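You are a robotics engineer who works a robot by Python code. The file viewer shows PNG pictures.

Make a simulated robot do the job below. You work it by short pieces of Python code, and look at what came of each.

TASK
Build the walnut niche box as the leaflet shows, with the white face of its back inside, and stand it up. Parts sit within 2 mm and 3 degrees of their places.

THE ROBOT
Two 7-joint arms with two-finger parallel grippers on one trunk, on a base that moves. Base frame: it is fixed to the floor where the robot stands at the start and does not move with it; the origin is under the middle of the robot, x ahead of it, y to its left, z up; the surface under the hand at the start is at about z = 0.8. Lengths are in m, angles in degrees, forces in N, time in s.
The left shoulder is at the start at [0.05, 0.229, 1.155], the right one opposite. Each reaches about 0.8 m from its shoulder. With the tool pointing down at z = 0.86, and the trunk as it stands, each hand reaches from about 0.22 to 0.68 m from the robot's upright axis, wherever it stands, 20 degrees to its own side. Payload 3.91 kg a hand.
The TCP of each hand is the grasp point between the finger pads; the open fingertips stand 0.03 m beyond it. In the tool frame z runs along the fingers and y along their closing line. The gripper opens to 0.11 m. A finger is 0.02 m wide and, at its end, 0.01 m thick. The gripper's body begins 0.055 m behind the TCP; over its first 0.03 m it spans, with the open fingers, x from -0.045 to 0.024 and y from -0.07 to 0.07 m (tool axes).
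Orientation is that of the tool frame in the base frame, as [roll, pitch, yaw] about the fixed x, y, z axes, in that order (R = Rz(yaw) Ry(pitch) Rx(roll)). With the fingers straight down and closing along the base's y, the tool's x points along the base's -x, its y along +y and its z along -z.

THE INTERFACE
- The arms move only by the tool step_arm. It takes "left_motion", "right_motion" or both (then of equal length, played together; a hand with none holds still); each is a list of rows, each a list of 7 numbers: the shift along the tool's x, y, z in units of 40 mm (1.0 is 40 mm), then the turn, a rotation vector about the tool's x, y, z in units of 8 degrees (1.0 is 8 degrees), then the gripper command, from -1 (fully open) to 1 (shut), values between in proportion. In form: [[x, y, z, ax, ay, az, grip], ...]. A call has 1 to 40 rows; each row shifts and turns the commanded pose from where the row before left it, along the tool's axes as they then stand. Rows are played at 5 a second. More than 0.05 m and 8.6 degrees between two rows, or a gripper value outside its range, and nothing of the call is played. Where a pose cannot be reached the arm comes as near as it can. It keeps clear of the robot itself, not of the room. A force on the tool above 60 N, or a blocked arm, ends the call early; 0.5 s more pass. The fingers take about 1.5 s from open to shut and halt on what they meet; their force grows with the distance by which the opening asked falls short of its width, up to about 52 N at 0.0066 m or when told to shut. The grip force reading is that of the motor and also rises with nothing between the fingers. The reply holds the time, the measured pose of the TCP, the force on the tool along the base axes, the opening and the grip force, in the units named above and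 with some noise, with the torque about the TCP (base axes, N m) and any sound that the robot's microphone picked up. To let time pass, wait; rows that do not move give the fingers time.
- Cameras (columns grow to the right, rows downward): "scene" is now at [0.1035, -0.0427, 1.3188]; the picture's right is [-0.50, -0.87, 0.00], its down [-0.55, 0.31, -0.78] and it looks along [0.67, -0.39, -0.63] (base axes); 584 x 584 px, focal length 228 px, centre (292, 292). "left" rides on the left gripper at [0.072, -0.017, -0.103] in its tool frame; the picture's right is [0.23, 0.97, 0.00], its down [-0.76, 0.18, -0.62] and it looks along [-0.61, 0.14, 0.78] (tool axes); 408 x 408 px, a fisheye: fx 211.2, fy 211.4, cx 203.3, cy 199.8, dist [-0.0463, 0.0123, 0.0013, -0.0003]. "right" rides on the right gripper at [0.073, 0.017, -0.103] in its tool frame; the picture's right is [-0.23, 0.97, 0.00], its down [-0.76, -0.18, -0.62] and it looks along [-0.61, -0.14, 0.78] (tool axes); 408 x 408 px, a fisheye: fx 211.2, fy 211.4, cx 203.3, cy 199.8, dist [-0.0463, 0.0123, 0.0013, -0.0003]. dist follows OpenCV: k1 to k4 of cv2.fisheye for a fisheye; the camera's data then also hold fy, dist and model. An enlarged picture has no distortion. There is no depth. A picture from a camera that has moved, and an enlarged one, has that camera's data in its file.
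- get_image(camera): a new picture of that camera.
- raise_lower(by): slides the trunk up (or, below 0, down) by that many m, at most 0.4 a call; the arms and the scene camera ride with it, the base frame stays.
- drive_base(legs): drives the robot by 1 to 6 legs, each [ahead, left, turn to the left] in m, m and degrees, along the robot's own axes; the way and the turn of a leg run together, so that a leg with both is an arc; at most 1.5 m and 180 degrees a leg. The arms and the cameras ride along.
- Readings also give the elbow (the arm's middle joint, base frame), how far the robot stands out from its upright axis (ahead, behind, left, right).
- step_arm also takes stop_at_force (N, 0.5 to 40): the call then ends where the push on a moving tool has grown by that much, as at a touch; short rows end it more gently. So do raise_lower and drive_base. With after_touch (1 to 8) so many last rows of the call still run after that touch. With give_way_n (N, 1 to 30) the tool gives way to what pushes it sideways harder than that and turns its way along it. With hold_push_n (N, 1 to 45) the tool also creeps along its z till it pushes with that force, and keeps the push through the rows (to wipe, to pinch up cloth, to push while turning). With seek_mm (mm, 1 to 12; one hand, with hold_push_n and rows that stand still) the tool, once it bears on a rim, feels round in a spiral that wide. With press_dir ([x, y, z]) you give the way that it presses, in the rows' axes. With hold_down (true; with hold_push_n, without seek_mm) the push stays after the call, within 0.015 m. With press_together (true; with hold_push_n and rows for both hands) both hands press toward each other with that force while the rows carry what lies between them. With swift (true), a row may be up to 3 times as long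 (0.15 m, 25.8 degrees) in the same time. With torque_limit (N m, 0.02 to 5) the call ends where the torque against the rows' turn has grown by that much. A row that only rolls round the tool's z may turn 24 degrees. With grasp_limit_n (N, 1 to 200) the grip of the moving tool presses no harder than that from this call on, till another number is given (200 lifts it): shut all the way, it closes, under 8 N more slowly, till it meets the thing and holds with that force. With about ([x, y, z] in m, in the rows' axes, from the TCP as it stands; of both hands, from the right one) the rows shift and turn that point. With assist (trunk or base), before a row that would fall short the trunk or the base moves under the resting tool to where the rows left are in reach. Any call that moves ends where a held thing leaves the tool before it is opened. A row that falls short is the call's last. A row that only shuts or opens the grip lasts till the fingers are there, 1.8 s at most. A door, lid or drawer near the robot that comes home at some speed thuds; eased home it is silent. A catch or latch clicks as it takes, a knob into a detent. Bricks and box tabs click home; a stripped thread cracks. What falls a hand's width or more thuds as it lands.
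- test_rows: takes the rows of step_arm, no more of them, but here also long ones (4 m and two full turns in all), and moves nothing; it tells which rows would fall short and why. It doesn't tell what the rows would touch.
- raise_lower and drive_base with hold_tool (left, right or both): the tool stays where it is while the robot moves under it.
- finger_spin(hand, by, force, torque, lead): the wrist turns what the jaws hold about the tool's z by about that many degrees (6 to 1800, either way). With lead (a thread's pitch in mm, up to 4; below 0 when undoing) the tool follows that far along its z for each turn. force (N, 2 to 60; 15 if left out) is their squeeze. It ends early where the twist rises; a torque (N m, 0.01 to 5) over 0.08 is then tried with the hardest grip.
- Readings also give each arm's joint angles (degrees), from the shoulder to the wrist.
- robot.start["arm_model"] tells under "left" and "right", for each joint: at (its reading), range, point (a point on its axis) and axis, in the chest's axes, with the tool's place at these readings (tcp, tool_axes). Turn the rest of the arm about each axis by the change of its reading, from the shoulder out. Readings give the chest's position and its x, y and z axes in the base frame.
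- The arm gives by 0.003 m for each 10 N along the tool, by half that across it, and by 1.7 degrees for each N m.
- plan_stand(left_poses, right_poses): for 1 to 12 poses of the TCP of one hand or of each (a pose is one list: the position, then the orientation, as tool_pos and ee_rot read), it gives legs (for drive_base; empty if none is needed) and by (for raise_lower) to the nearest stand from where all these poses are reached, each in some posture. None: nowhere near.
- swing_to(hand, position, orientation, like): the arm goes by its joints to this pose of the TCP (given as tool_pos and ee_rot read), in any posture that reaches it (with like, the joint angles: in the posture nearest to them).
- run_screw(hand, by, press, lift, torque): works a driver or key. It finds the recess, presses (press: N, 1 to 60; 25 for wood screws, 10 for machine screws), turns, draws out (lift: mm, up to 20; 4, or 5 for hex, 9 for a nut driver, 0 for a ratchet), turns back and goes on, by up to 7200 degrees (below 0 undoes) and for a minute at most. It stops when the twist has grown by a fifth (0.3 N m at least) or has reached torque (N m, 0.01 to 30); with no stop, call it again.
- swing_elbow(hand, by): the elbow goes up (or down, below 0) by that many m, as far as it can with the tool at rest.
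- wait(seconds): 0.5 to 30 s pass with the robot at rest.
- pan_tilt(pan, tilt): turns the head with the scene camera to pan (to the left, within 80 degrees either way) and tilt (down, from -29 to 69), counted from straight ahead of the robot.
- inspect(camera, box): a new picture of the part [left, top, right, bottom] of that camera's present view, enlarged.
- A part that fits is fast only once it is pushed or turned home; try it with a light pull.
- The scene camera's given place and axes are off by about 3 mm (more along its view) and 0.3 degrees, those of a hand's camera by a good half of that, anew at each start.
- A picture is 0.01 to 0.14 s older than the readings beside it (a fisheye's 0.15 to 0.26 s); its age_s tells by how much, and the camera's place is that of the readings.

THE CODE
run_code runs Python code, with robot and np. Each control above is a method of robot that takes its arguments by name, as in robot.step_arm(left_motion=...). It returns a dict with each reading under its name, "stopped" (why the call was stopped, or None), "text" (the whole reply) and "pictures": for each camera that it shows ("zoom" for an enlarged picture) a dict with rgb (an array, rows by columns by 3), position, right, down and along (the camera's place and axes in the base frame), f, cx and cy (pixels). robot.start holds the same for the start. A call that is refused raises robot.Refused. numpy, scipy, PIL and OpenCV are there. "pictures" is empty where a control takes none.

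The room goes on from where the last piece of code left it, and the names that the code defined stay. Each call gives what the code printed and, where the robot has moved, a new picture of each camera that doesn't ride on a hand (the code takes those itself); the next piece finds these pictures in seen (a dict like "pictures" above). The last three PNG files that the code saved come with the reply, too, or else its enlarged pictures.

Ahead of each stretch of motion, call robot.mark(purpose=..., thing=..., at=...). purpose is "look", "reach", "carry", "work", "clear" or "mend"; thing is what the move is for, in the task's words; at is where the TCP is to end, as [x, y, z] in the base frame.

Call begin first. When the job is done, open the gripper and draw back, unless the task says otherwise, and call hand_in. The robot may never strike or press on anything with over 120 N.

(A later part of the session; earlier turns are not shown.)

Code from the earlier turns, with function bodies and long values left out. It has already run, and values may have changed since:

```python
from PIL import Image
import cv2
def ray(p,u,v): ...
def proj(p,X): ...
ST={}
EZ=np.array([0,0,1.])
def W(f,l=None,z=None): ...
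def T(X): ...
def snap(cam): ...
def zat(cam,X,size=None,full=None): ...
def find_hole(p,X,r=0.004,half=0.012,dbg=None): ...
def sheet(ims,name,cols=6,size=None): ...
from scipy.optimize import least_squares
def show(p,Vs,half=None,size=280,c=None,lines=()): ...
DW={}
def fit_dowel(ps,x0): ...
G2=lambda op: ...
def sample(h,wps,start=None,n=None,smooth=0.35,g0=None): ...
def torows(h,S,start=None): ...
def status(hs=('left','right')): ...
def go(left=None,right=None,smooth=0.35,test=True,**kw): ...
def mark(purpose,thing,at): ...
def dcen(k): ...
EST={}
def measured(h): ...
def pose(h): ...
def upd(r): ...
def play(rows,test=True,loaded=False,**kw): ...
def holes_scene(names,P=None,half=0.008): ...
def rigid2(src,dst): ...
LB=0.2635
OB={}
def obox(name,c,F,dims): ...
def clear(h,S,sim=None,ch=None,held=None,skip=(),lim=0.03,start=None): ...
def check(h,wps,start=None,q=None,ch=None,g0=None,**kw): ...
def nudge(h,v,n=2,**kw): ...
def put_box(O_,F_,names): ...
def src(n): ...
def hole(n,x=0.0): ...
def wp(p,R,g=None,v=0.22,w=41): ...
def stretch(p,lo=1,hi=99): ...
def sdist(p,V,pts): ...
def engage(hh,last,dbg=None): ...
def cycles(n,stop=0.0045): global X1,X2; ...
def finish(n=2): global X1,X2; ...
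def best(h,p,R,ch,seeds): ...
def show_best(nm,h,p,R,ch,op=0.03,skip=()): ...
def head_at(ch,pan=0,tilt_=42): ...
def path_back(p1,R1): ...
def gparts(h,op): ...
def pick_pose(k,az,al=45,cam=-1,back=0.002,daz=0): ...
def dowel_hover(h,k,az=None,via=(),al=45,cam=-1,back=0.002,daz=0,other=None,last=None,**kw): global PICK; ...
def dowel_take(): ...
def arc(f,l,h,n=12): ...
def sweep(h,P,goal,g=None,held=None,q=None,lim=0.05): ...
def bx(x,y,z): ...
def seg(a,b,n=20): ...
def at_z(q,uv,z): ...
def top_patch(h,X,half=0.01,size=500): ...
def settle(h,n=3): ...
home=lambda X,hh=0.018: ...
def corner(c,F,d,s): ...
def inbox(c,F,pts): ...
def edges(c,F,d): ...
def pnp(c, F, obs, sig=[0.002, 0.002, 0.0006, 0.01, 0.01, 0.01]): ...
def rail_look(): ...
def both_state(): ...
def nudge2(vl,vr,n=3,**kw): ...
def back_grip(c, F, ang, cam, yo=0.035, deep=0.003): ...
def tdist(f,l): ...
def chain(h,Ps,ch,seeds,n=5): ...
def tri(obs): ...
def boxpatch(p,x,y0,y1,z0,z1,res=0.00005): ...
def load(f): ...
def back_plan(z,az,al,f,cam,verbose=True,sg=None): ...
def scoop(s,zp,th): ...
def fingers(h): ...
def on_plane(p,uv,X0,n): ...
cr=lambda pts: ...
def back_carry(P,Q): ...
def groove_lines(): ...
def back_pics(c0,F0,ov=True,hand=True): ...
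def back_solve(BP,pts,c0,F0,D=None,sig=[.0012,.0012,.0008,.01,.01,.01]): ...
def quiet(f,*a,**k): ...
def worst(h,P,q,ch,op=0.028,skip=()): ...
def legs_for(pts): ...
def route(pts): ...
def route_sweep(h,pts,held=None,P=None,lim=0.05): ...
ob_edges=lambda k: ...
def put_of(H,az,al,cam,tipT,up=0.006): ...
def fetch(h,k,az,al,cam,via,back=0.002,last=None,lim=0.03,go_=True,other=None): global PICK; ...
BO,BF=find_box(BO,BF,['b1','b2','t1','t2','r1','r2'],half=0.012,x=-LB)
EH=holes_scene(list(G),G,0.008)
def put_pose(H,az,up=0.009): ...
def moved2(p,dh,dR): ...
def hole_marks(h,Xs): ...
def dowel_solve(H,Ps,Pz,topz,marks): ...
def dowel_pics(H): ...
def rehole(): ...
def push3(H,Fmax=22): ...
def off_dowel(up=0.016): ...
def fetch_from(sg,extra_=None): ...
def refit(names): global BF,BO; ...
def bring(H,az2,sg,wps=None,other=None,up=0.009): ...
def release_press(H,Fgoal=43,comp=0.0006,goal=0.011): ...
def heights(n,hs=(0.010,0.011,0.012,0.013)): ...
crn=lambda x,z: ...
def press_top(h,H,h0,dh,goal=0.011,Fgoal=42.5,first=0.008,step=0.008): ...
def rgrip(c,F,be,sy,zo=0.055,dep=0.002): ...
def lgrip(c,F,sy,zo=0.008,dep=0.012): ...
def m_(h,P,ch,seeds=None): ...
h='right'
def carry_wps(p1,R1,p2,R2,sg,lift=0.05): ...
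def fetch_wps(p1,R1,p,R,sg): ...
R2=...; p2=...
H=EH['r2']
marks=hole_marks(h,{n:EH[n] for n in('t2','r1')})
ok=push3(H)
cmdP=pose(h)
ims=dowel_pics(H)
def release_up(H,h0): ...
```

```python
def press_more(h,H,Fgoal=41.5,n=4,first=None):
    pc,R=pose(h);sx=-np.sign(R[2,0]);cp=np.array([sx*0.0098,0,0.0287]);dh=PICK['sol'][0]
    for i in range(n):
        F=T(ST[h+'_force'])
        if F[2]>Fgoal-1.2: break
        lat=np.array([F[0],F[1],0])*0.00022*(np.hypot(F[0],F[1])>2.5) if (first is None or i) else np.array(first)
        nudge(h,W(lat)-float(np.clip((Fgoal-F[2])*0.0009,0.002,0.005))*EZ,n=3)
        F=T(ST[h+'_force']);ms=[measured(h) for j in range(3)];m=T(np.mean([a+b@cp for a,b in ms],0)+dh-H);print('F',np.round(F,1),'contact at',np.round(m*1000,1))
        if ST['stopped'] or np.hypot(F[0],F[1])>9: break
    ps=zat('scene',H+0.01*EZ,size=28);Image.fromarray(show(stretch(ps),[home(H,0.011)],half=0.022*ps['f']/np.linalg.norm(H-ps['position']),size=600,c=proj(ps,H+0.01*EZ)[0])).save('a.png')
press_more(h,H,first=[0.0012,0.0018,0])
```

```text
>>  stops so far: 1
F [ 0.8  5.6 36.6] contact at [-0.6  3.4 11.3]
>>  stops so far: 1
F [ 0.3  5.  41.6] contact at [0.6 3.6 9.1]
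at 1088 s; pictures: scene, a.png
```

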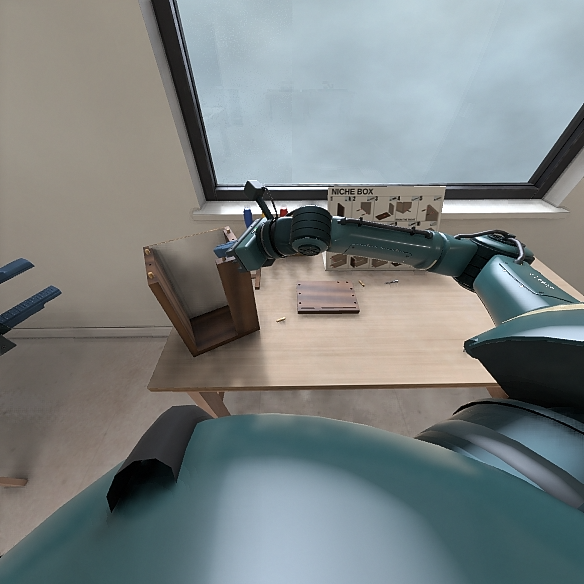

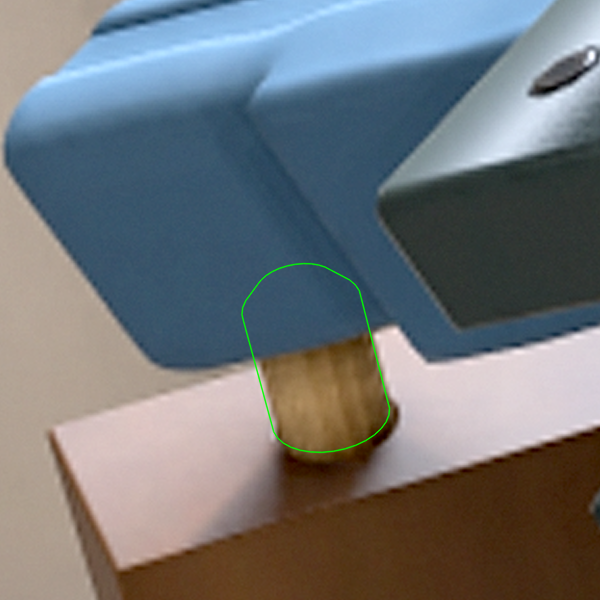

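```python
import linecache
CELL={int(k[4:]):''.join(v[2]) for k,v in linecache.cache.items() if k.startswith('code') and k[4:].isdigit()}
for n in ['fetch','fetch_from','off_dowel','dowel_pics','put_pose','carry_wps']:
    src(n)
print(PICK.keys()); print({k:np.round(T(v),4).tolist() for k,v in EH.items()}); print(DW[12],DW[8]); status()
```

```text
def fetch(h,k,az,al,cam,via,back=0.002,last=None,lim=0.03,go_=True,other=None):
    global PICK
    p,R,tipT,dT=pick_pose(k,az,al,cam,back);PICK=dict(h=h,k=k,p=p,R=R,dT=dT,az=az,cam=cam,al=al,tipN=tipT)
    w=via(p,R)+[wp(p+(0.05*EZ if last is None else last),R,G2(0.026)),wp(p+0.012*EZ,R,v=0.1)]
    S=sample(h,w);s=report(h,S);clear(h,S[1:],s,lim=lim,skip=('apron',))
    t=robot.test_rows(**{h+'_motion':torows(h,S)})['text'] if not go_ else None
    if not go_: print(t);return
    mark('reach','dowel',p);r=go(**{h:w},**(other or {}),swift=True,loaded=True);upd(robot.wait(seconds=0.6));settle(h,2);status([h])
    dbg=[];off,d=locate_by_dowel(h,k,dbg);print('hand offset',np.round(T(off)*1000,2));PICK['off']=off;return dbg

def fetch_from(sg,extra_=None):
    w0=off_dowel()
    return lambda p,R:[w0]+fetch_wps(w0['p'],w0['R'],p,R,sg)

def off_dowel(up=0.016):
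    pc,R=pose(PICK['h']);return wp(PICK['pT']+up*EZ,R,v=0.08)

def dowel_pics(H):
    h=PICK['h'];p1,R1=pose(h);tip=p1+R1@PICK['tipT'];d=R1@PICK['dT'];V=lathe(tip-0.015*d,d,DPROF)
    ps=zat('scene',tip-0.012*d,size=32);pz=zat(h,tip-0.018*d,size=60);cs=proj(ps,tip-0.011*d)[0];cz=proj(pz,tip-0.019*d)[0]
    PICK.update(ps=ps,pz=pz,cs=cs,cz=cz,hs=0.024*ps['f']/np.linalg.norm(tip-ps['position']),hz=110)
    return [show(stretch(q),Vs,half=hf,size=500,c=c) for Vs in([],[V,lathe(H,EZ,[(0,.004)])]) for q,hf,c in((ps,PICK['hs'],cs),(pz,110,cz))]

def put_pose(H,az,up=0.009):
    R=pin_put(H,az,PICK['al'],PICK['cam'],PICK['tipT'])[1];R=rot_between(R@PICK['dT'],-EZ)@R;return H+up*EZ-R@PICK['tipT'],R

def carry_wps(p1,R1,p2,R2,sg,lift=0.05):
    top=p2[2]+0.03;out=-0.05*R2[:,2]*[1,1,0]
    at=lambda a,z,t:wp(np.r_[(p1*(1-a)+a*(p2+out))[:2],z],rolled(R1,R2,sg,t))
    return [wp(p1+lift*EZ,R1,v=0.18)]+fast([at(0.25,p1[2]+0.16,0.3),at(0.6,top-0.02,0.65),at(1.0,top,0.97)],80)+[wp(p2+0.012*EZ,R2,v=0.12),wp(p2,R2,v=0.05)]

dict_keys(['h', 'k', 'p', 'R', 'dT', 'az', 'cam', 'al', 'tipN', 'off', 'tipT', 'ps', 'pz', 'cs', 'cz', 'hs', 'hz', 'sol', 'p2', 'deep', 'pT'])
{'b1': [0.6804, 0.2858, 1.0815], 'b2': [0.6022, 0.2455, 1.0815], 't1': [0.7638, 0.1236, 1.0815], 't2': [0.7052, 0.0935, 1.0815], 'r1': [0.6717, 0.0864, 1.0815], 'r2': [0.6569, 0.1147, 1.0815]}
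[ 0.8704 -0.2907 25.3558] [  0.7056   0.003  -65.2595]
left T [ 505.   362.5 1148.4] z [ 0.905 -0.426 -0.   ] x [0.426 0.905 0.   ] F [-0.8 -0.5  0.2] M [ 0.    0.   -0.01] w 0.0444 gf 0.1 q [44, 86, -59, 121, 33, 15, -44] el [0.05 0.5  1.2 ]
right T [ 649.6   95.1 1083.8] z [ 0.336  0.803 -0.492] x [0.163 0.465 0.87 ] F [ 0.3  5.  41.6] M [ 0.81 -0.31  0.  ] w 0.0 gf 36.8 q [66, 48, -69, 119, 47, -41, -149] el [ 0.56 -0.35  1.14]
at 1088 s; pictures: none, as the robot has not moved
```

```python
h='right';obox('d_r2',EH['r2']+0.006*EZ,BF,[0.012,0.008,0.008])
dbg=fetch(h,12,DW[12][2],30,-1,fetch_from(1),back=0.0015);sheet(dbg,'b.png')
refit(['t2','r1']);heights('r2')
```

```text
right n 22 err 0.0 margin 17 elbow z min 1.12 q end [45, 61, -63, 64, 80, -40, -5]
right clear: finger-xrail -4@0, finger-d_r2 -1@1, finger-table 12@20, finger-xtop 17@0, finger-B 18@20
>>  stops so far: 1
right T [ 848.6 -300.3  842.8] z [ 0.453  0.214 -0.865] x [-0.783 -0.369 -0.501] F [-0.1 -0.   0. ] M [-0.05 -0.    0.04] w 0.026 gf 0.1 q [41, 61, -57, 65, 77, -41, -4] el [ 0.49 -0.43  1.11]
hand offset [ 1.06 -0.05  1.52]
refit ['t2', 'r1'] err 0.03 turn -0.25
at 1093 s; pictures: scene, b.png, a.png
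```

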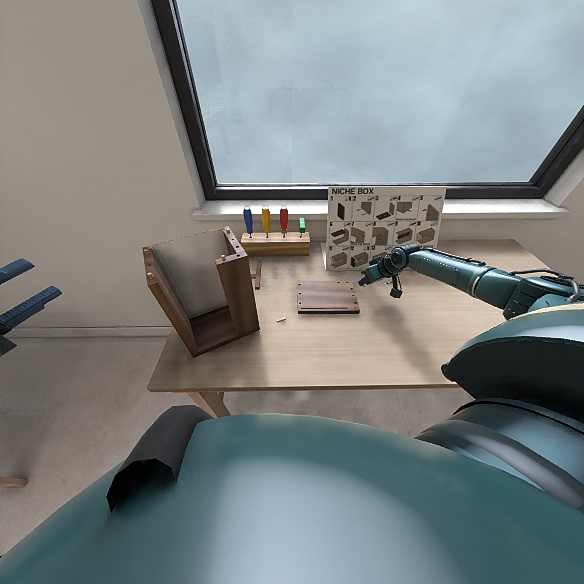

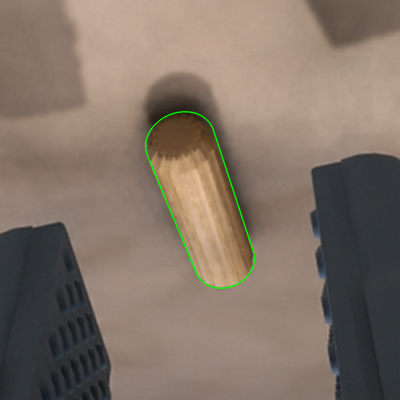

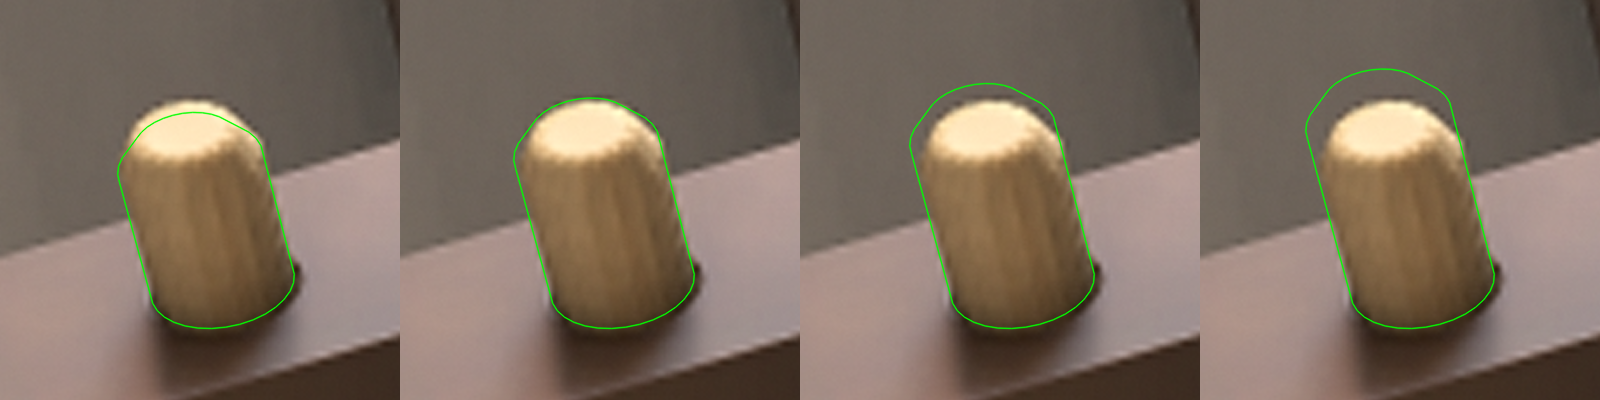

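```python
H=EH['t2'];dowel_take();bring(H,62,-1)
marks=hole_marks(h,{n:EH[n] for n in('t2','r1')})
q=snap(h);Image.fromarray(cv2.resize(q['rgb'],(612,612),interpolation=cv2.INTER_CUBIC)).save('b.png')
```

```text
>>  stops so far: 1
>>  stops so far: 1
taken: F [-0.5 -0.2 -0.1] w 0.0061 gf 52.2
right n 20 err 0.0 margin 21 elbow z min 1.11 q end [69, 50, -67, 116, 56, -47, -151]
right clear: held-xtop 9@19, held-table 10@0, finger-table 10@0, finger-xtop 20@19, held-xrail 23@19, finger-xrail 23@19
right clear: finger-xtop -1@0, finger-xrail 5@0
>>  stops so far: 1
off target [ 3.1 -1.7  0.5]
right T [ 695.5   67.7 1125.8] z [ 0.403  0.767 -0.5  ] x [0.24  0.439 0.866] F [-0.2 -0.4  0.6] M [-0.01  0.05  0.03] w 0.006 gf 52.4 q [67, 50, -64, 115, 57, -48, -153] el [ 0.56 -0.37  1.15]
marks []
at 1100 s; pictures: scene, a.png, b.png
```

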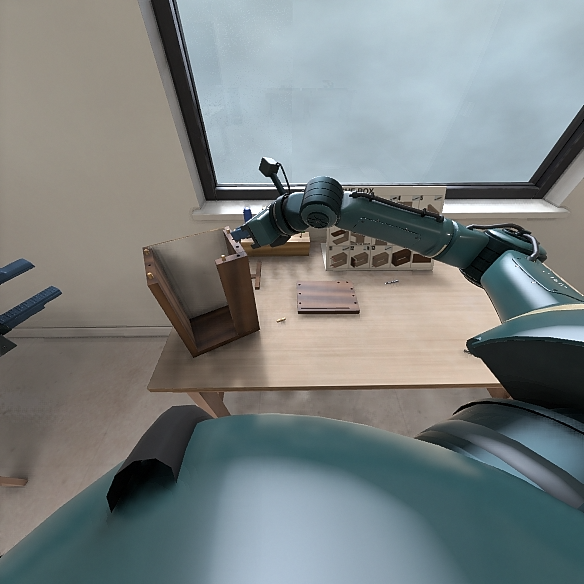

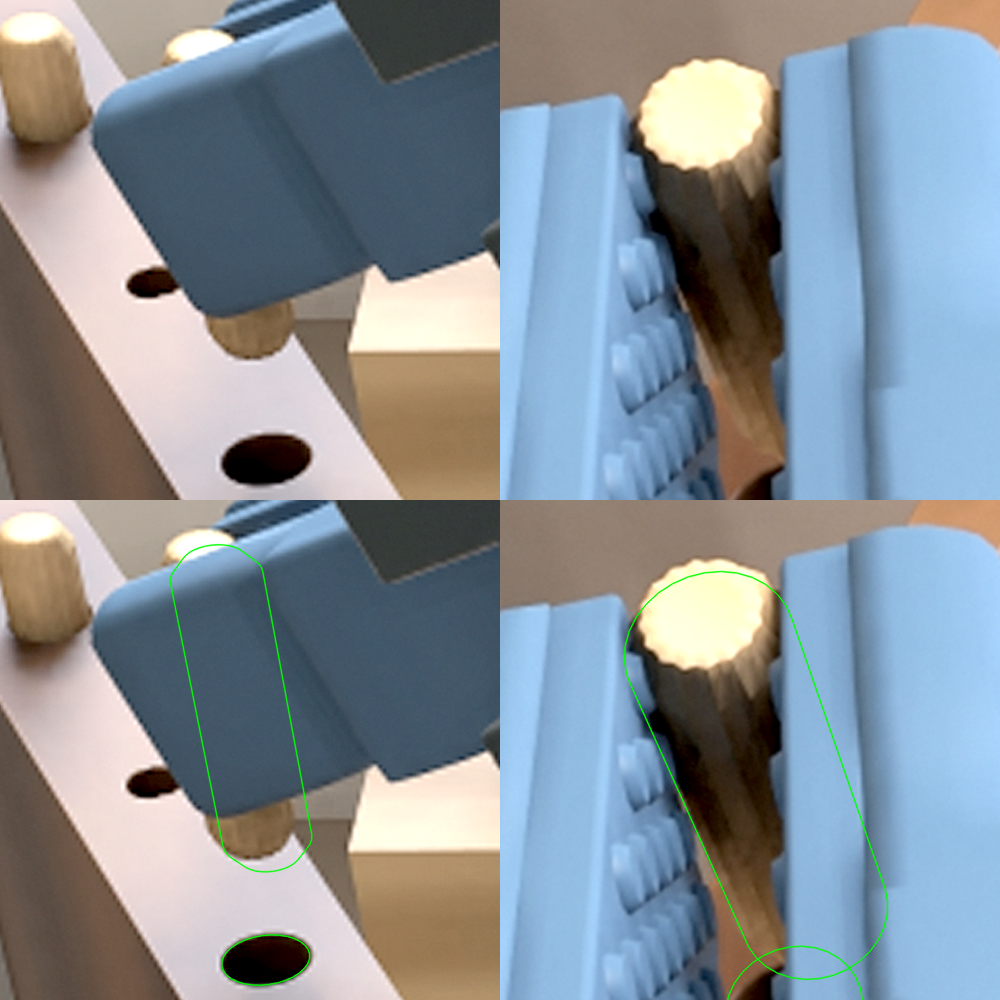

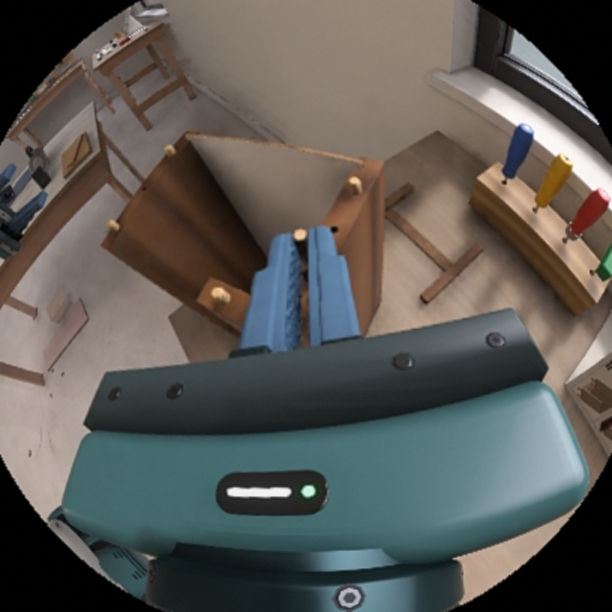

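```python
def top_marks(h,tops):
    fz=snap(h);fs=snap('scene');out=[];ims=[]
    for n,hh in tops.items():
        X=EH[n]+hh*EZ;res=[]
        for cam,full,size in(('scene',fs,20),(h,fz,36)):
            q=zat(cam,X,size=size,full=full);g=q['rgb'].astype(float).mean(2);c=proj(q,X)[0];rp=0.003*q['f']/np.linalg.norm(X-q['position'])
            yy,xx=np.mgrid[:g.shape[0],:g.shape[1]];near=(xx-c[0])**2+(yy-c[1])**2<(2.2*rp)**2
            pk=np.percentile(g[near],97);m=(g>pk*0.90)&near;nl,lab,st,cen=cv2.connectedComponentsWithStats(m.astype(np.uint8));i=1+np.argmax(st[1:,4]);uv=cen[i]
            im=q['rgb'].copy();im[cv2.morphologyEx((lab==i).astype(np.uint8),cv2.MORPH_GRADIENT,np.ones((2,2),np.uint8))>0]=[255,0,0];cv2.drawMarker(im,tuple(np.round(c).astype(int)),(0,255,0),markerSize=10);ims.append(cv2.resize(im,(400,400)));res.append((q,uv))
        Xs=at_z(res[0][0],res[0][1],X[2]) if False else None
        out.append((n,X,res))
    sheet(ims,'a.png');return out
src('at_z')
tm=top_marks(h,{'t1':0.0101,'r2':0.0109})
```

```text
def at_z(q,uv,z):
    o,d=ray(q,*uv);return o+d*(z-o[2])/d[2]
at 1100 s; pictures: a.png
```

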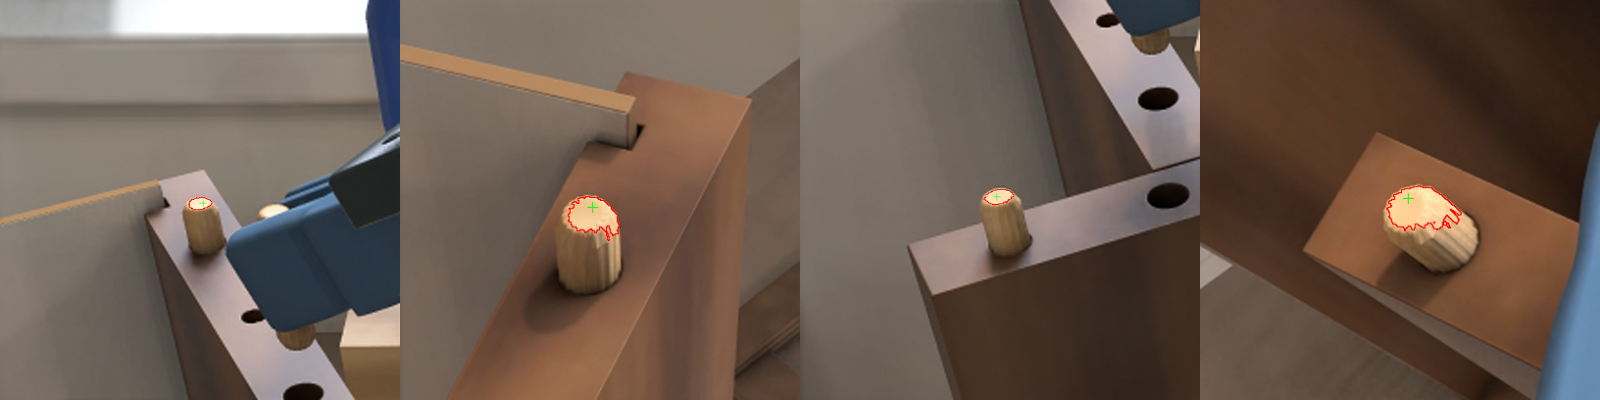

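```python
def mk_marks(tm,man):
    out=[]
    for (n,X,res),m in zip(tm,man):
        (qs,us),(qh,uh)=res;Xs=at_z(qs,us,X[2]);print(n,'scene shift',np.round(T(Xs-X)*1000,2))
        if m is not None: uh=(np.array(m)+0.5)*qh['rgb'].shape[0]/400-0.5
        out.append((Xs,qh,np.array(uh),n))
    return out
marks=mk_marks(tm,[(189,214),(215,206)])
ims=dowel_solve(H,[(166,52),(172,39),(188,31),(208,29),(225,33),(207,325),(216,343),(232,355),(255,359),(277,352),(291,335),(293,312)],[(180,295),(205,358),(232,418),(252,445),(275,458)],(205,113),marks);sheet(ims,'b.png',cols=2)
```

```text
t1 scene shift [-0.08  0.69  0.  ]
r2 scene shift [ 0.11 -0.31  0.  ]
hand [0.11 0.36 1.05] [ 0.06 -0.03 -0.03] in hand [0.52 0.16 0.52] axis [-0.023  0.014 -1.   ] rms 0.46 tip-H [ 3.   -0.32 10.74] +- [0.27 0.11 0.19]
at 1100 s; pictures: b.png
```

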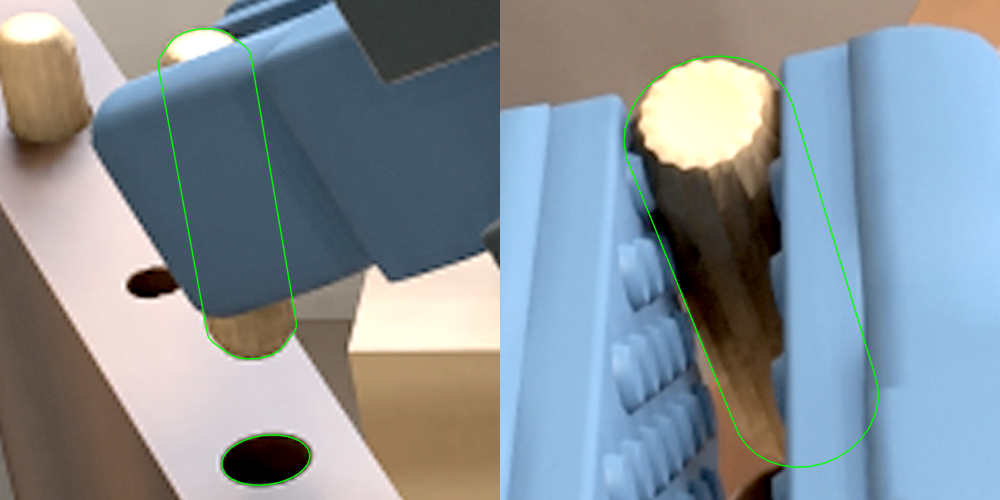

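```python
ok=push3(H);print(ok)
cmdP=pose(h);EST[h]=measured(h);ims=dowel_pics(H);EST[h]=cmdP;sheet([ims[0],ims[2]],'a.png',cols=2)
```

```text
free length 11.0
>>  stops so far: 1
F [ 3.8 -0.   2.3] at [ 0.6  1.3 -4.7] cmd [ 0.  0. -7.]
>>  stops so far: 1
F [1.8 0.9 7. ] at [ 0.   2.8 -8.6] cmd [  0.8  -0.  -13. ]
>>  stops so far: 1
F [-0.6 -2.  13.4] at [  0.1   1.9 -10.5] cmd [  0.8  -0.  -18.9]
True
at 1105 s; pictures: scene, a.png
```

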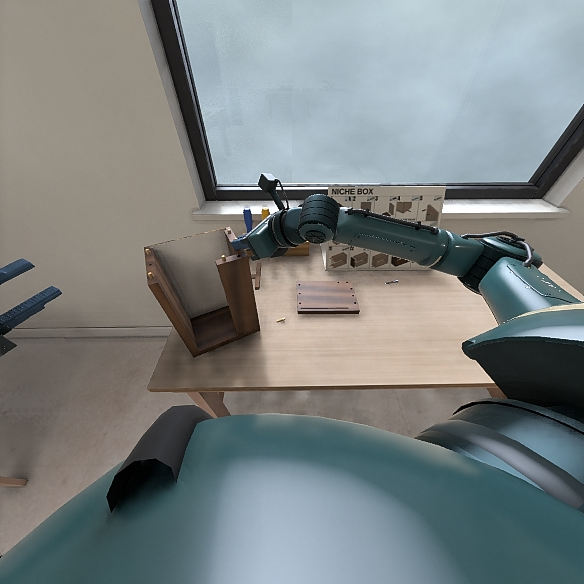

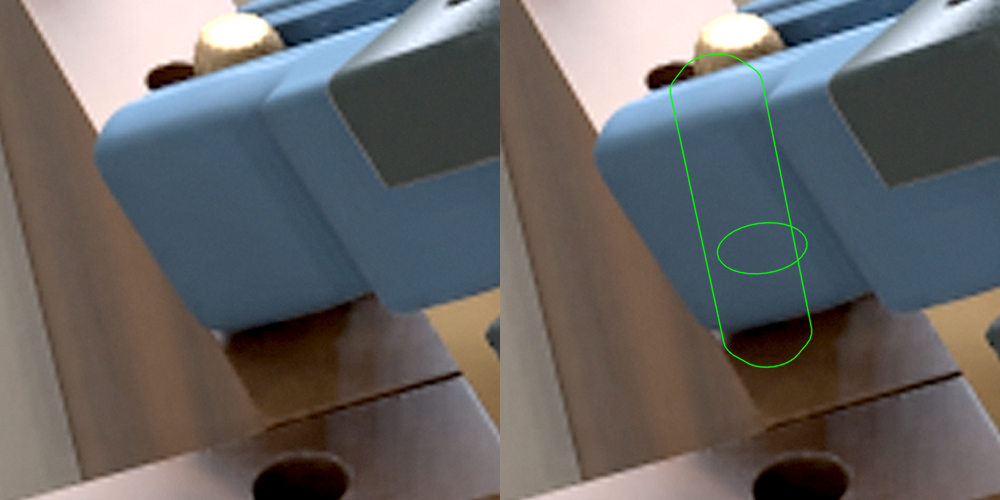

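```python
release_up(H,0.0232)
```

```text
>>  stops so far: 1
at 1108 s; pictures: scene, a.png
```

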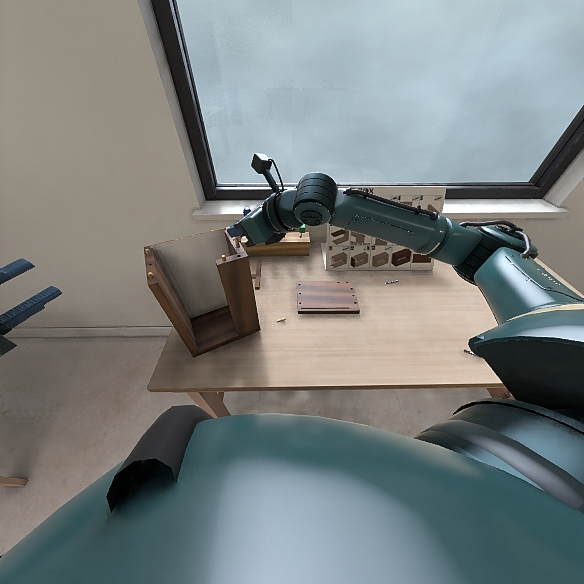

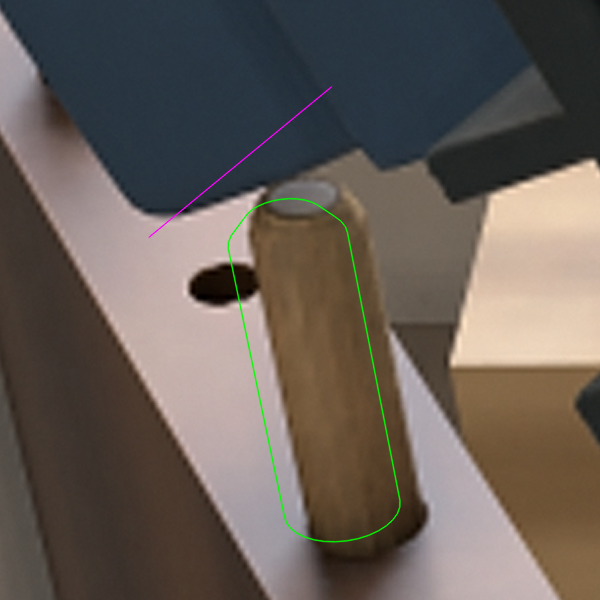

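```python
o=holes_scene(['r1'],{'r1':EH['r1']},0.01);print(np.round(T(o['r1']-EH['r1'])*1000,2))
def fit_stand(H,h0,pts,size=32,half=0.022,px=600,cz=0.017):
    ps=zat('scene',H+0.015*EZ,size=size);hf=half*ps['f']/np.linalg.norm(H-ps['position']);c=proj(ps,H+cz*EZ)[0];P=c+(np.array(pts,float)-px/2)*2*hf/px
    s=least_squares(lambda x:sdist(ps,home(H+W(x[0],x[1],0)/1000,x[2]/1000),P),[0,0,h0*1000],diff_step=None,jac='3-point',x_scale=1,method='trf');H2=H+W(s.x[0],s.x[1],0)/1000
    print('shift',np.round(s.x,2),'rms',np.sqrt((s.fun**2).mean()).round(2));p1,R1=pose(PICK['h']);dh=PICK['sol'][0];crn=lambda x,z:seg(p1+dh+R1@[x,-0.01,z],p1+dh+R1@[x,0.01,z])
    Image.fromarray(show(stretch(ps),[home(H2,s.x[2]/1000)],half=hf,size=px,c=c,lines=[crn(-0.01,0.03),crn(0.01,0.03)])).save('a.png');return H2,s.x[2]/1000
H2,h0=fit_stand(H,0.0245,[(251,225),(270,188),(300,178),(340,183),(364,205),(385,310),(405,410),(423,505),(415,535),(385,553),(345,559),(312,540),(290,430),(270,330)])
```

```text
[-1.45 -1.4   0.  ]
shift [-1.86 -2.1  26.08] rms 0.86
at 1108 s; pictures: a.png
```

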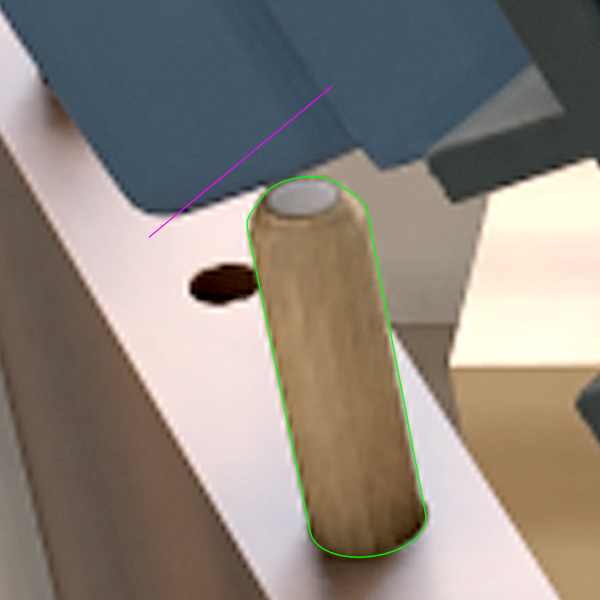

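```python
def press2(h,H,h0,Fgoal=41.7,first=0.007,n=9,goal=0.011):
    dh=PICK['sol'][0];pc,R=pose(h);sx=-np.sign(R[2,0]);cp=np.array([sx*0.0098,0,0.0287]);pT=H+h0*EZ-R@cp-dh;mark('work','dowel',pT-(h0-goal)*EZ)
    go(**{h:[wp(pT+0.003*EZ,R,v=0.04),wp(pT,R,v=0.02),wp(pT-first*EZ,R,v=0.02)]},smooth=0.15,loaded=True,test=False)
    for i in range(n):
        F=T(ST[h+'_force']);ms=[measured(h) for j in range(3)];m=T(np.mean([a+b@cp for a,b in ms],0)+dh-H);print('F',np.round(F,1),'contact at',np.round(m*1000,1))
        if ST['stopped'] or F[2]>Fgoal-1.2 or (m[2]<goal-0.001 and F[2]>33) or np.hypot(m[0],m[1])>0.0048 or np.hypot(F[0],F[1])>8: break
        lat=-0.35*m*[1,1,0]*(np.hypot(m[0],m[1])>0.0015)+np.array([F[0],F[1],0])*0.00022*(np.hypot(F[0],F[1])>2.0)
        nudge(h,W(lat)-float(np.clip((Fgoal-F[2])*0.001,0.002,0.0075))*EZ,n=3)
    PICK['pT']=pT-(h0-goal)*EZ
    ps=zat('scene',H+0.01*EZ,size=28);Image.fromarray(show(stretch(ps),[home(H,goal)],half=0.022*ps['f']/np.linalg.norm(H-ps['position']),size=600,c=proj(ps,H+0.01*EZ)[0])).save('a.png')
EH['t2']=H=H2;press2(h,H,h0)
```

```text
>>  stops so far: 1
F [ 0.6 -2.3  8.9] contact at [ 0.2  0.4 25.3]
>>  stops so far: 1
F [ 0.1  0.  15.4] contact at [-0.1  0.5 22.2]
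>>  stops so far: 1
F [-2.  -0.9 22. ] contact at [-0.5  0.2 20.1]
>>  stops so far: 1
F [ 1.6  0.5 29.5] contact at [ 0.2  0.2 17. ]
>>  stops so far: 1
F [ 2.  -0.7 36.3] contact at [ 0.2  0.7 13.6]
>>  stops so far: 1
F [ 1.3 -2.6 40. ] contact at [-0.4  1.1 11.5]
>>  stops so far: 1
F [ 3.1  6.8 38.3] contact at [1.  5.2 9. ]
at 1114 s; pictures: scene, a.png
```

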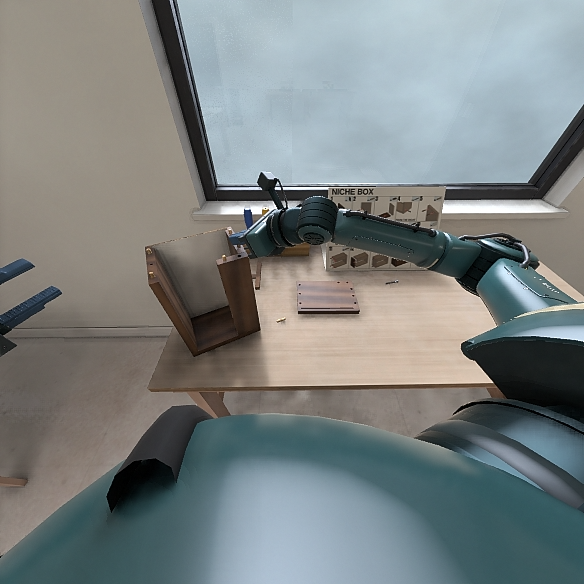

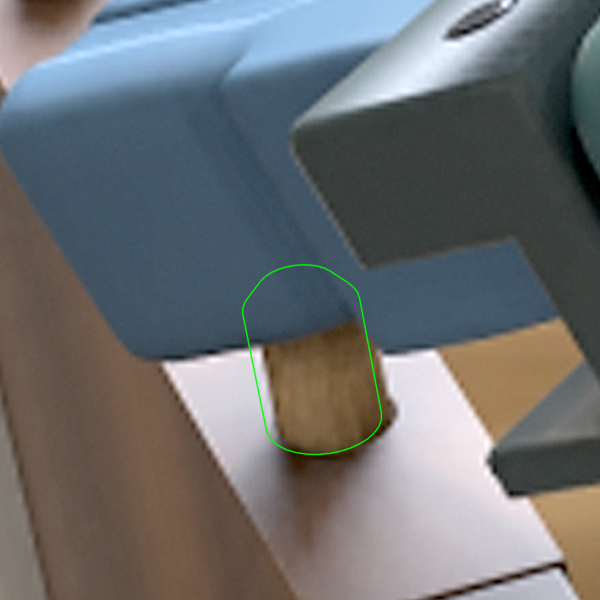

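```python
obox('d_t2',EH['t2']+0.006*EZ,BF,[0.012,0.008,0.008])
qq=zat('scene',dcen(8),size=40);x,e=fit_dowel([qq],DW[8]);print(np.round((x-DW[8])*[1000,1000,1],2));DW[8]=x
dbg=fetch(h,8,DW[8][2]+180,30,-1,fetch_from(1),back=0.0015,go_=False)
```

```text
[ 0.17 -0.05 -0.06]
right n 18 err 0.0 margin 21 elbow z min 1.09 q end [55, 37, -72, 66, 96, -66, -75]
right clear: finger-xtop -4@0, finger-d_t2 -1@1, finger-xrail 5@0, finger-table 12@16
every row is in reach
at 1114 s; pictures: scene, 3289_zoom.png
```

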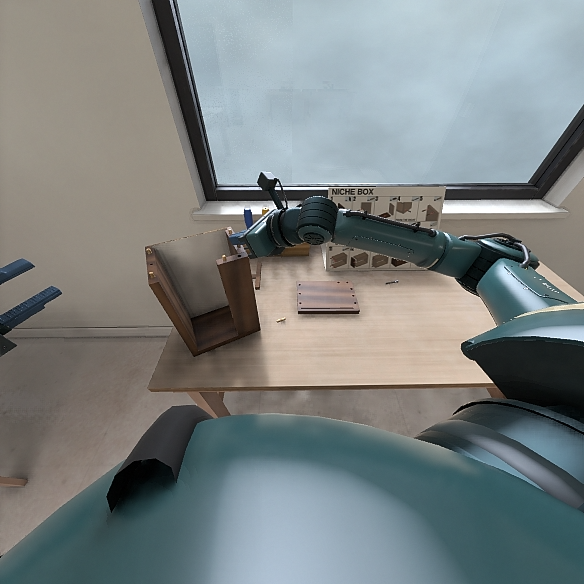

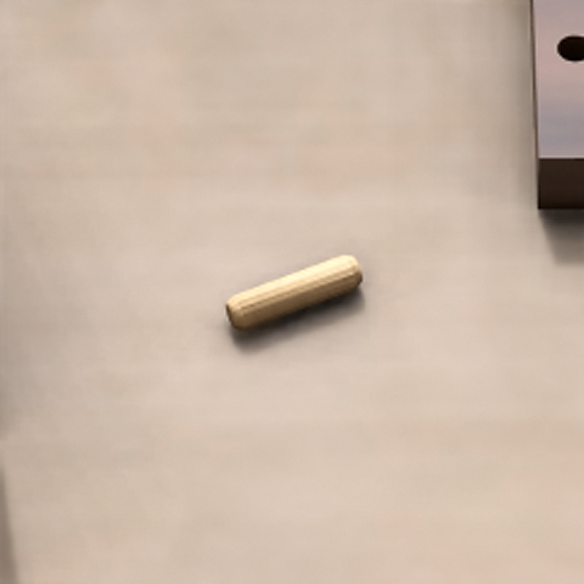

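```python
R_=pose(h)[1];PICK['pT']=EH['t2']+0.011*EZ-R_@np.array([-np.sign(R_[2,0])*0.0098,0,0.0287])-W(0.00011,0.00036,0.00105)
dbg=fetch(h,8,DW[8][2]+180,30,-1,fetch_from(1),back=0.0015);sheet(dbg,'b.png')
o=holes_scene(['r1'],{'r1':EH['r1']},0.01);print(np.round(T(o['r1']-EH['r1'])*1000,2));heights('t2')
```

```text
right n 18 err 0.0 margin 21 elbow z min 1.09 q end [55, 37, -72, 66, 96, -66, -75]
right clear: finger-xtop -4@0, finger-d_t2 -1@1, finger-xrail 5@0, finger-table 12@16
>>  stops so far: 1
right T [715.  -12.8 844.9] z [-0.211  0.454 -0.866] x [ 0.365 -0.785 -0.501] F [-0.3 -0.3 -0.2] M [0.01 0.03 0.01] w 0.0265 gf 0.0 q [52, 36, -65, 67, 92, -69, -74] el [ 0.55 -0.31  1.08]
hand offset [0.31 0.62 0.7 ]
[-0.4  -3.38  0.  ]
at 1118 s; pictures: scene, b.png, a.png
```

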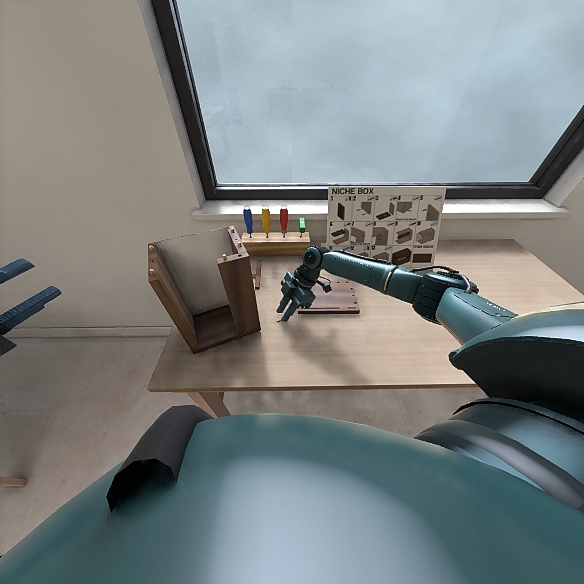

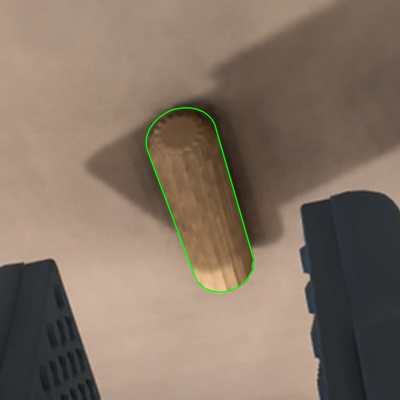

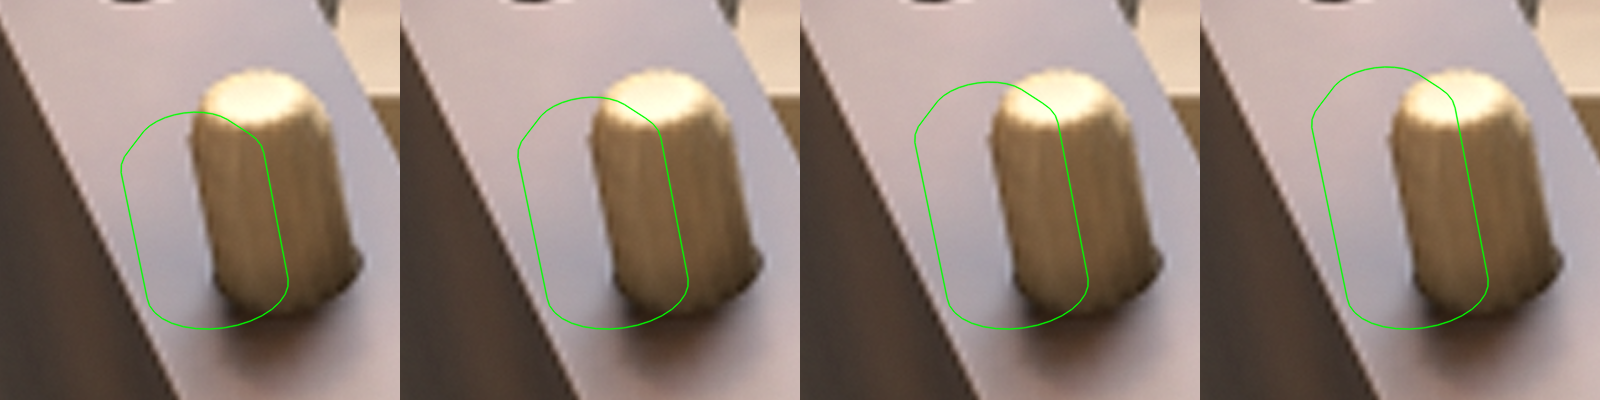

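```python
def dowel_top(cam,X,full=None,size=20,dbg=None,rr=2.6):
    q=zat(cam,X,size=size,full=full);g=cv2.GaussianBlur(q['rgb'].astype(np.float32)[:,:,2],(0,0),1.0);c=proj(q,X)[0];rp=0.003*q['f']/np.linalg.norm(X-q['position'])
    yy,xx=np.mgrid[:g.shape[0],:g.shape[1]];near=(xx-c[0])**2+(yy-c[1])**2<(rr*rp)**2;r_=q['rgb'].astype(float);warm=(r_[:,:,0]-r_[:,:,2]>12)&(r_[:,:,0]>215)
    pk=np.percentile(g[near&warm],90);m=(g>pk*0.86)&near&warm;m=cv2.morphologyEx(m.astype(np.uint8),cv2.MORPH_OPEN,np.ones((5,5),np.uint8));nl,lab,st,cen=cv2.connectedComponentsWithStats(m);i=1+np.argmax(st[1:,4]);uv=cen[i]
    if dbg is not None:
        im=q['rgb'].copy();im[cv2.morphologyEx((lab==i).astype(np.uint8),cv2.MORPH_GRADIENT,np.ones((2,2),np.uint8))>0]=[255,0,0];cv2.drawMarker(im,tuple(np.round(c).astype(int)),(0,255,0),markerSize=10);dbg.append(cv2.resize(im,(300,300)))
    return q,uv
full=snap('scene');dbg=[];o={}
for n,r_ in(('bs',0.0025),('ts',0.0025),('r1',0.004)):
    X=hole(n,-LB);X[2]=EH['r1'][2];p=zat('scene',X,full=full,size=32);h_=find_hole(p,X,r=r_,half=0.013,dbg=dbg);print(n,np.round(T(h_['X']-X)*1000,2),round(h_['r']*1000,2),round(h_['rms']*1000,3),round(h_['s']));o[n]=h_['X']
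R,t,e=rigid2([hole(n,-LB) for n in o],[o[n] for n in o]);print(e,np.degrees(np.arctan2(R[1,0],R[0,0])));sheet([cv2.resize(d,(300,300)) for d in dbg],'a.png')
```

```text
bs [10.31 -1.98  0.  ] 2.44 0.017 71
ts [ 0.97 -7.57  0.  ] 2.66 0.044 165
r1 [-0.4  -3.38  0.  ] 4.2 0.029 138
0.0002812041358438433 -3.432990351619731
at 1118 s; pictures: a.png
```

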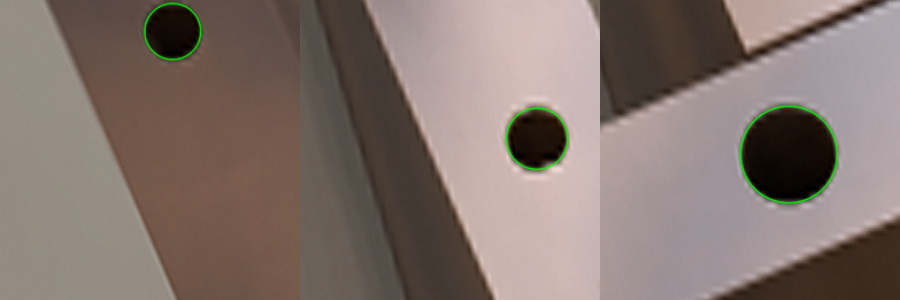

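```python
ZE=EH['r1'][2]
def refit3(names=('bs','ts'),half=0.010):
    global BO,BF
    full=snap('scene');o={}
    for n in names:
        X=hole(n,-LB);X[2]=ZE;r_=0.0025 if n[1]=='s' else 0.004;h_=find_hole(zat('scene',X,full=full,size=32),X,r=r_,half=half)
        if h_ and h_['s']>25 and h_['rms']<0.00012 and abs(h_['r']-r_)<0.0004: o[n]=h_['X']
    if len(o)<2: print('too few',list(o));return o
    R,t,e=rigid2([hole(n,-LB) for n in o],[o[n] for n in o]);R3=np.eye(3);R3[:2,:2]=R;B0=BO.copy();BO,BF=R3@BO+np.r_[t,0],R3@BF;put_box(BO,BF,['A','bot','top','rail','back'])
    for n in list(EH):
        X=hole(n,-LB);X[2]=ZE;EH[n]=o.get(n,X)
        if 'd_'+n in OB: obox('d_'+n,EH[n]+0.006*EZ,BF,[0.012,0.008,0.008])
    print('refit',list(o),'err',round(e*1000,2),'turn',round(np.degrees(np.arctan2(R[1,0],R[0,0])),2),'shift',np.round(T(BO-B0)*1000,1));return o
o=refit3(('bs','ts','r1'),0.014);o=refit3(('bs','ts','r1'))
dbg=[];full=snap('scene')
for n in('t1','t2','r2','b1','b2'):
    q,uv=dowel_top('scene',EH[n]+0.011*EZ,full,dbg=dbg);o_,d_=ray(q,*uv);s=((EH[n]-o_)[:2]@d_[:2])/(d_[:2]@d_[:2]);X=o_+s*d_;print(n,'height',round((X[2]-ZE)*1000,1),'side',np.round(np.linalg.norm((X-EH[n])[:2])*1000,2))
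sheet(dbg,'b.png')
H=EH['r1'];p2,R2=put_of(H,62,30,-1,PICK['tipN']);s2=check(h,carry_wps(PICK['p'],PICK['R'],p2,R2,-1),start=(PICK['p'],PICK['R']),g0=1.0,skip=('apron',),lim=0.03);clear(h,[(p2-0.02*EZ,R2,G2(0.014))],lim=0.015)
```

```text
refit ['bs', 'ts', 'r1'] err 0.28 turn -3.43 shift [12.8 -6.   0. ]
refit ['bs', 'ts', 'r1'] err 0.29 turn 0.0 shift [ 0. -0.  0.]
t1 height 10.3 side 0.49
t2 height 11.6 side 0.47
r2 height 11.1 side 0.1
Traceback (most recent call last):
  File "code370", line 17, in <module>
    q,uv=dowel_top('scene',EH[n]+0.011*EZ,full,dbg=dbg);o_,d_=ray(q,*uv);s=((EH[n]-o_)[:2]@d_[:2])/(d_[:2]@d_[:2]);X=o_+s*d_;print(n,'height',round((X[2]-ZE)*1000,1),'side',np.round(np.linalg.norm((X-EH[n])[:2])*1000,2))
         ~~~~~~~~~^^^^^^^^^^^^^^^^^^^^^^^^^^^^^^^^^^^^^
  File "code369", line 4, in dowel_top
    pk=np.percentile(g[near&warm],90);m=(g>pk*0.86)&near&warm;m=cv2.morphologyEx(m.astype(np.uint8),cv2.MORPH_OPEN,np.ones((5,5),np.uint8));nl,lab,st,cen=cv2.connectedComponentsWithStats(m);i=1+np.argmax(st[1:,4]);uv=cen[i]
                                                                                                                                                                                                  ~~~~~~~~~^^^^^^^^^^
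ValueError: attempt to get argmax of an empty sequence
at 1118 s; pictures: 3320_zoom.png, 3321_zoom.png, 3322_zoom.png
```

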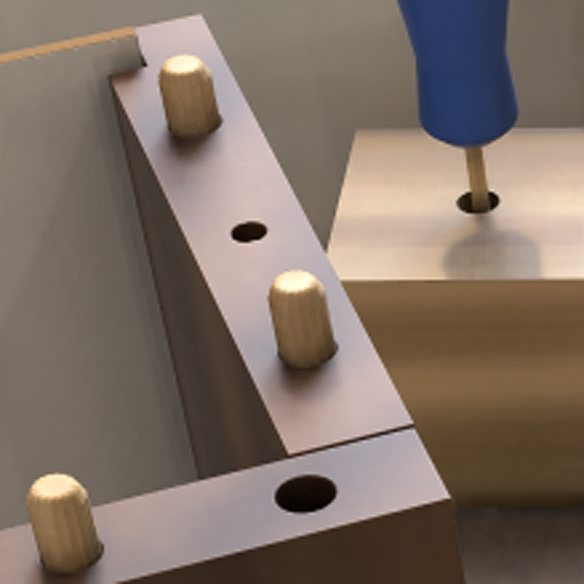

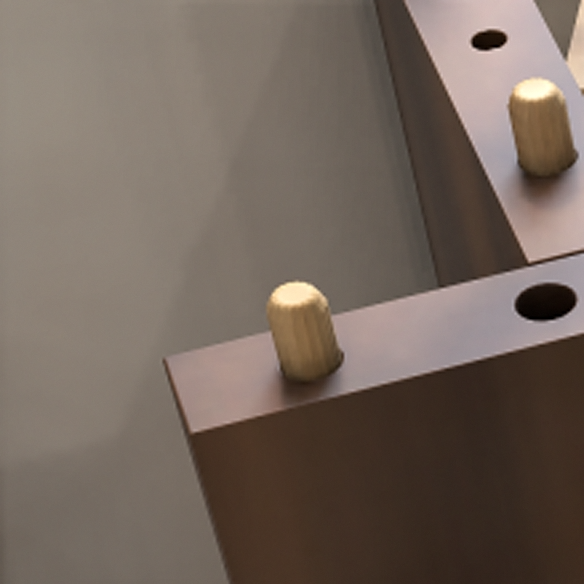

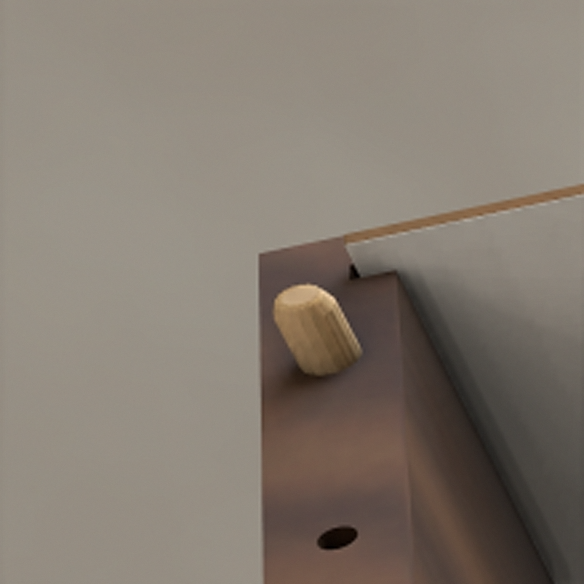

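```python
H=EH['r1']
for az in(50,62,75):
    p2,R2=put_of(H,az,30,-1,PICK['tipN']);s2=check(h,carry_wps(PICK['p'],PICK['R'],p2,R2,-1),start=(PICK['p'],PICK['R']),g0=1.0,skip=('apron',),lim=0.03);clear(h,[(p2-0.02*EZ,R2,G2(0.014))],lim=0.015)
```

```text
right n 16 err 0.0 margin 11 elbow z min 1.07 q end [71, 49, -72, 127, 36, -61, -124]
right clear: finger-table 10@0, finger-xrail 17@15, finger-xtop 20@15, finger-d_r2 21@15, finger-d_t2 28@15
right clear: finger-xrail -3@0, finger-xtop 6@0, finger-d_r2 11@0
right n 16 err 0.0 margin 16 elbow z min 1.07 q end [66, 53, -65, 123, 51, -49, -146]
right clear: finger-table 11@0, finger-xrail 17@15, finger-xtop 18@15, finger-d_r2 23@15, finger-d_t2 26@15
right clear: finger-xrail -3@0, finger-xtop 3@0, finger-d_r2 13@0
right n 16 err 1.0 margin 0 elbow z min 1.07 q end [75, 57, -74, 116, 77, -37, -172]
right clear: finger-table 11@0, finger-xrail 17@15, finger-xtop 18@15, finger-d_t2 23@15, finger-d_r2 26@15
right clear: finger-xrail -3@0, finger-xtop 0@0, finger-d_t2 14@0
at 1118 s; pictures: none, as the robot has not moved
```

```python
dowel_take();bring(H,58,-1)
q=snap(h);Image.fromarray(cv2.resize(q['rgb'],(612,612),interpolation=cv2.INTER_CUBIC)).save('b.png')
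```

```text
>>  stops so far: 1
>>  stops so far: 1
taken: F [-1.   0.4  1.5] w 0.0062 gf 52.0
right n 16 err 0.0 margin 14 elbow z min 1.07 q end [68, 52, -67, 125, 46, -53, -138]
right clear: held-xrail 9@15, held-table 10@0, finger-table 11@0, held-xtop 11@15, finger-xrail 20@15, finger-xtop 22@15, finger-d_r2 24@15, held-d_r2 24@15
right clear: finger-xrail -1@0, finger-xtop 4@0
>>  stops so far: 1
off target [-2.  -1.4 -1.8]
right T [ 654.9   58.4 1123.5] z [ 0.463  0.732 -0.5  ] x [0.263 0.426 0.866] F [ 0.4 -0.4  0.1] M [ 0.   -0.01  0.02] w 0.0062 gf 52.1 q [65, 51, -64, 126, 45, -54, -139] el [ 0.55 -0.38  1.15]
at 1124 s; pictures: scene, a.png, b.png
```

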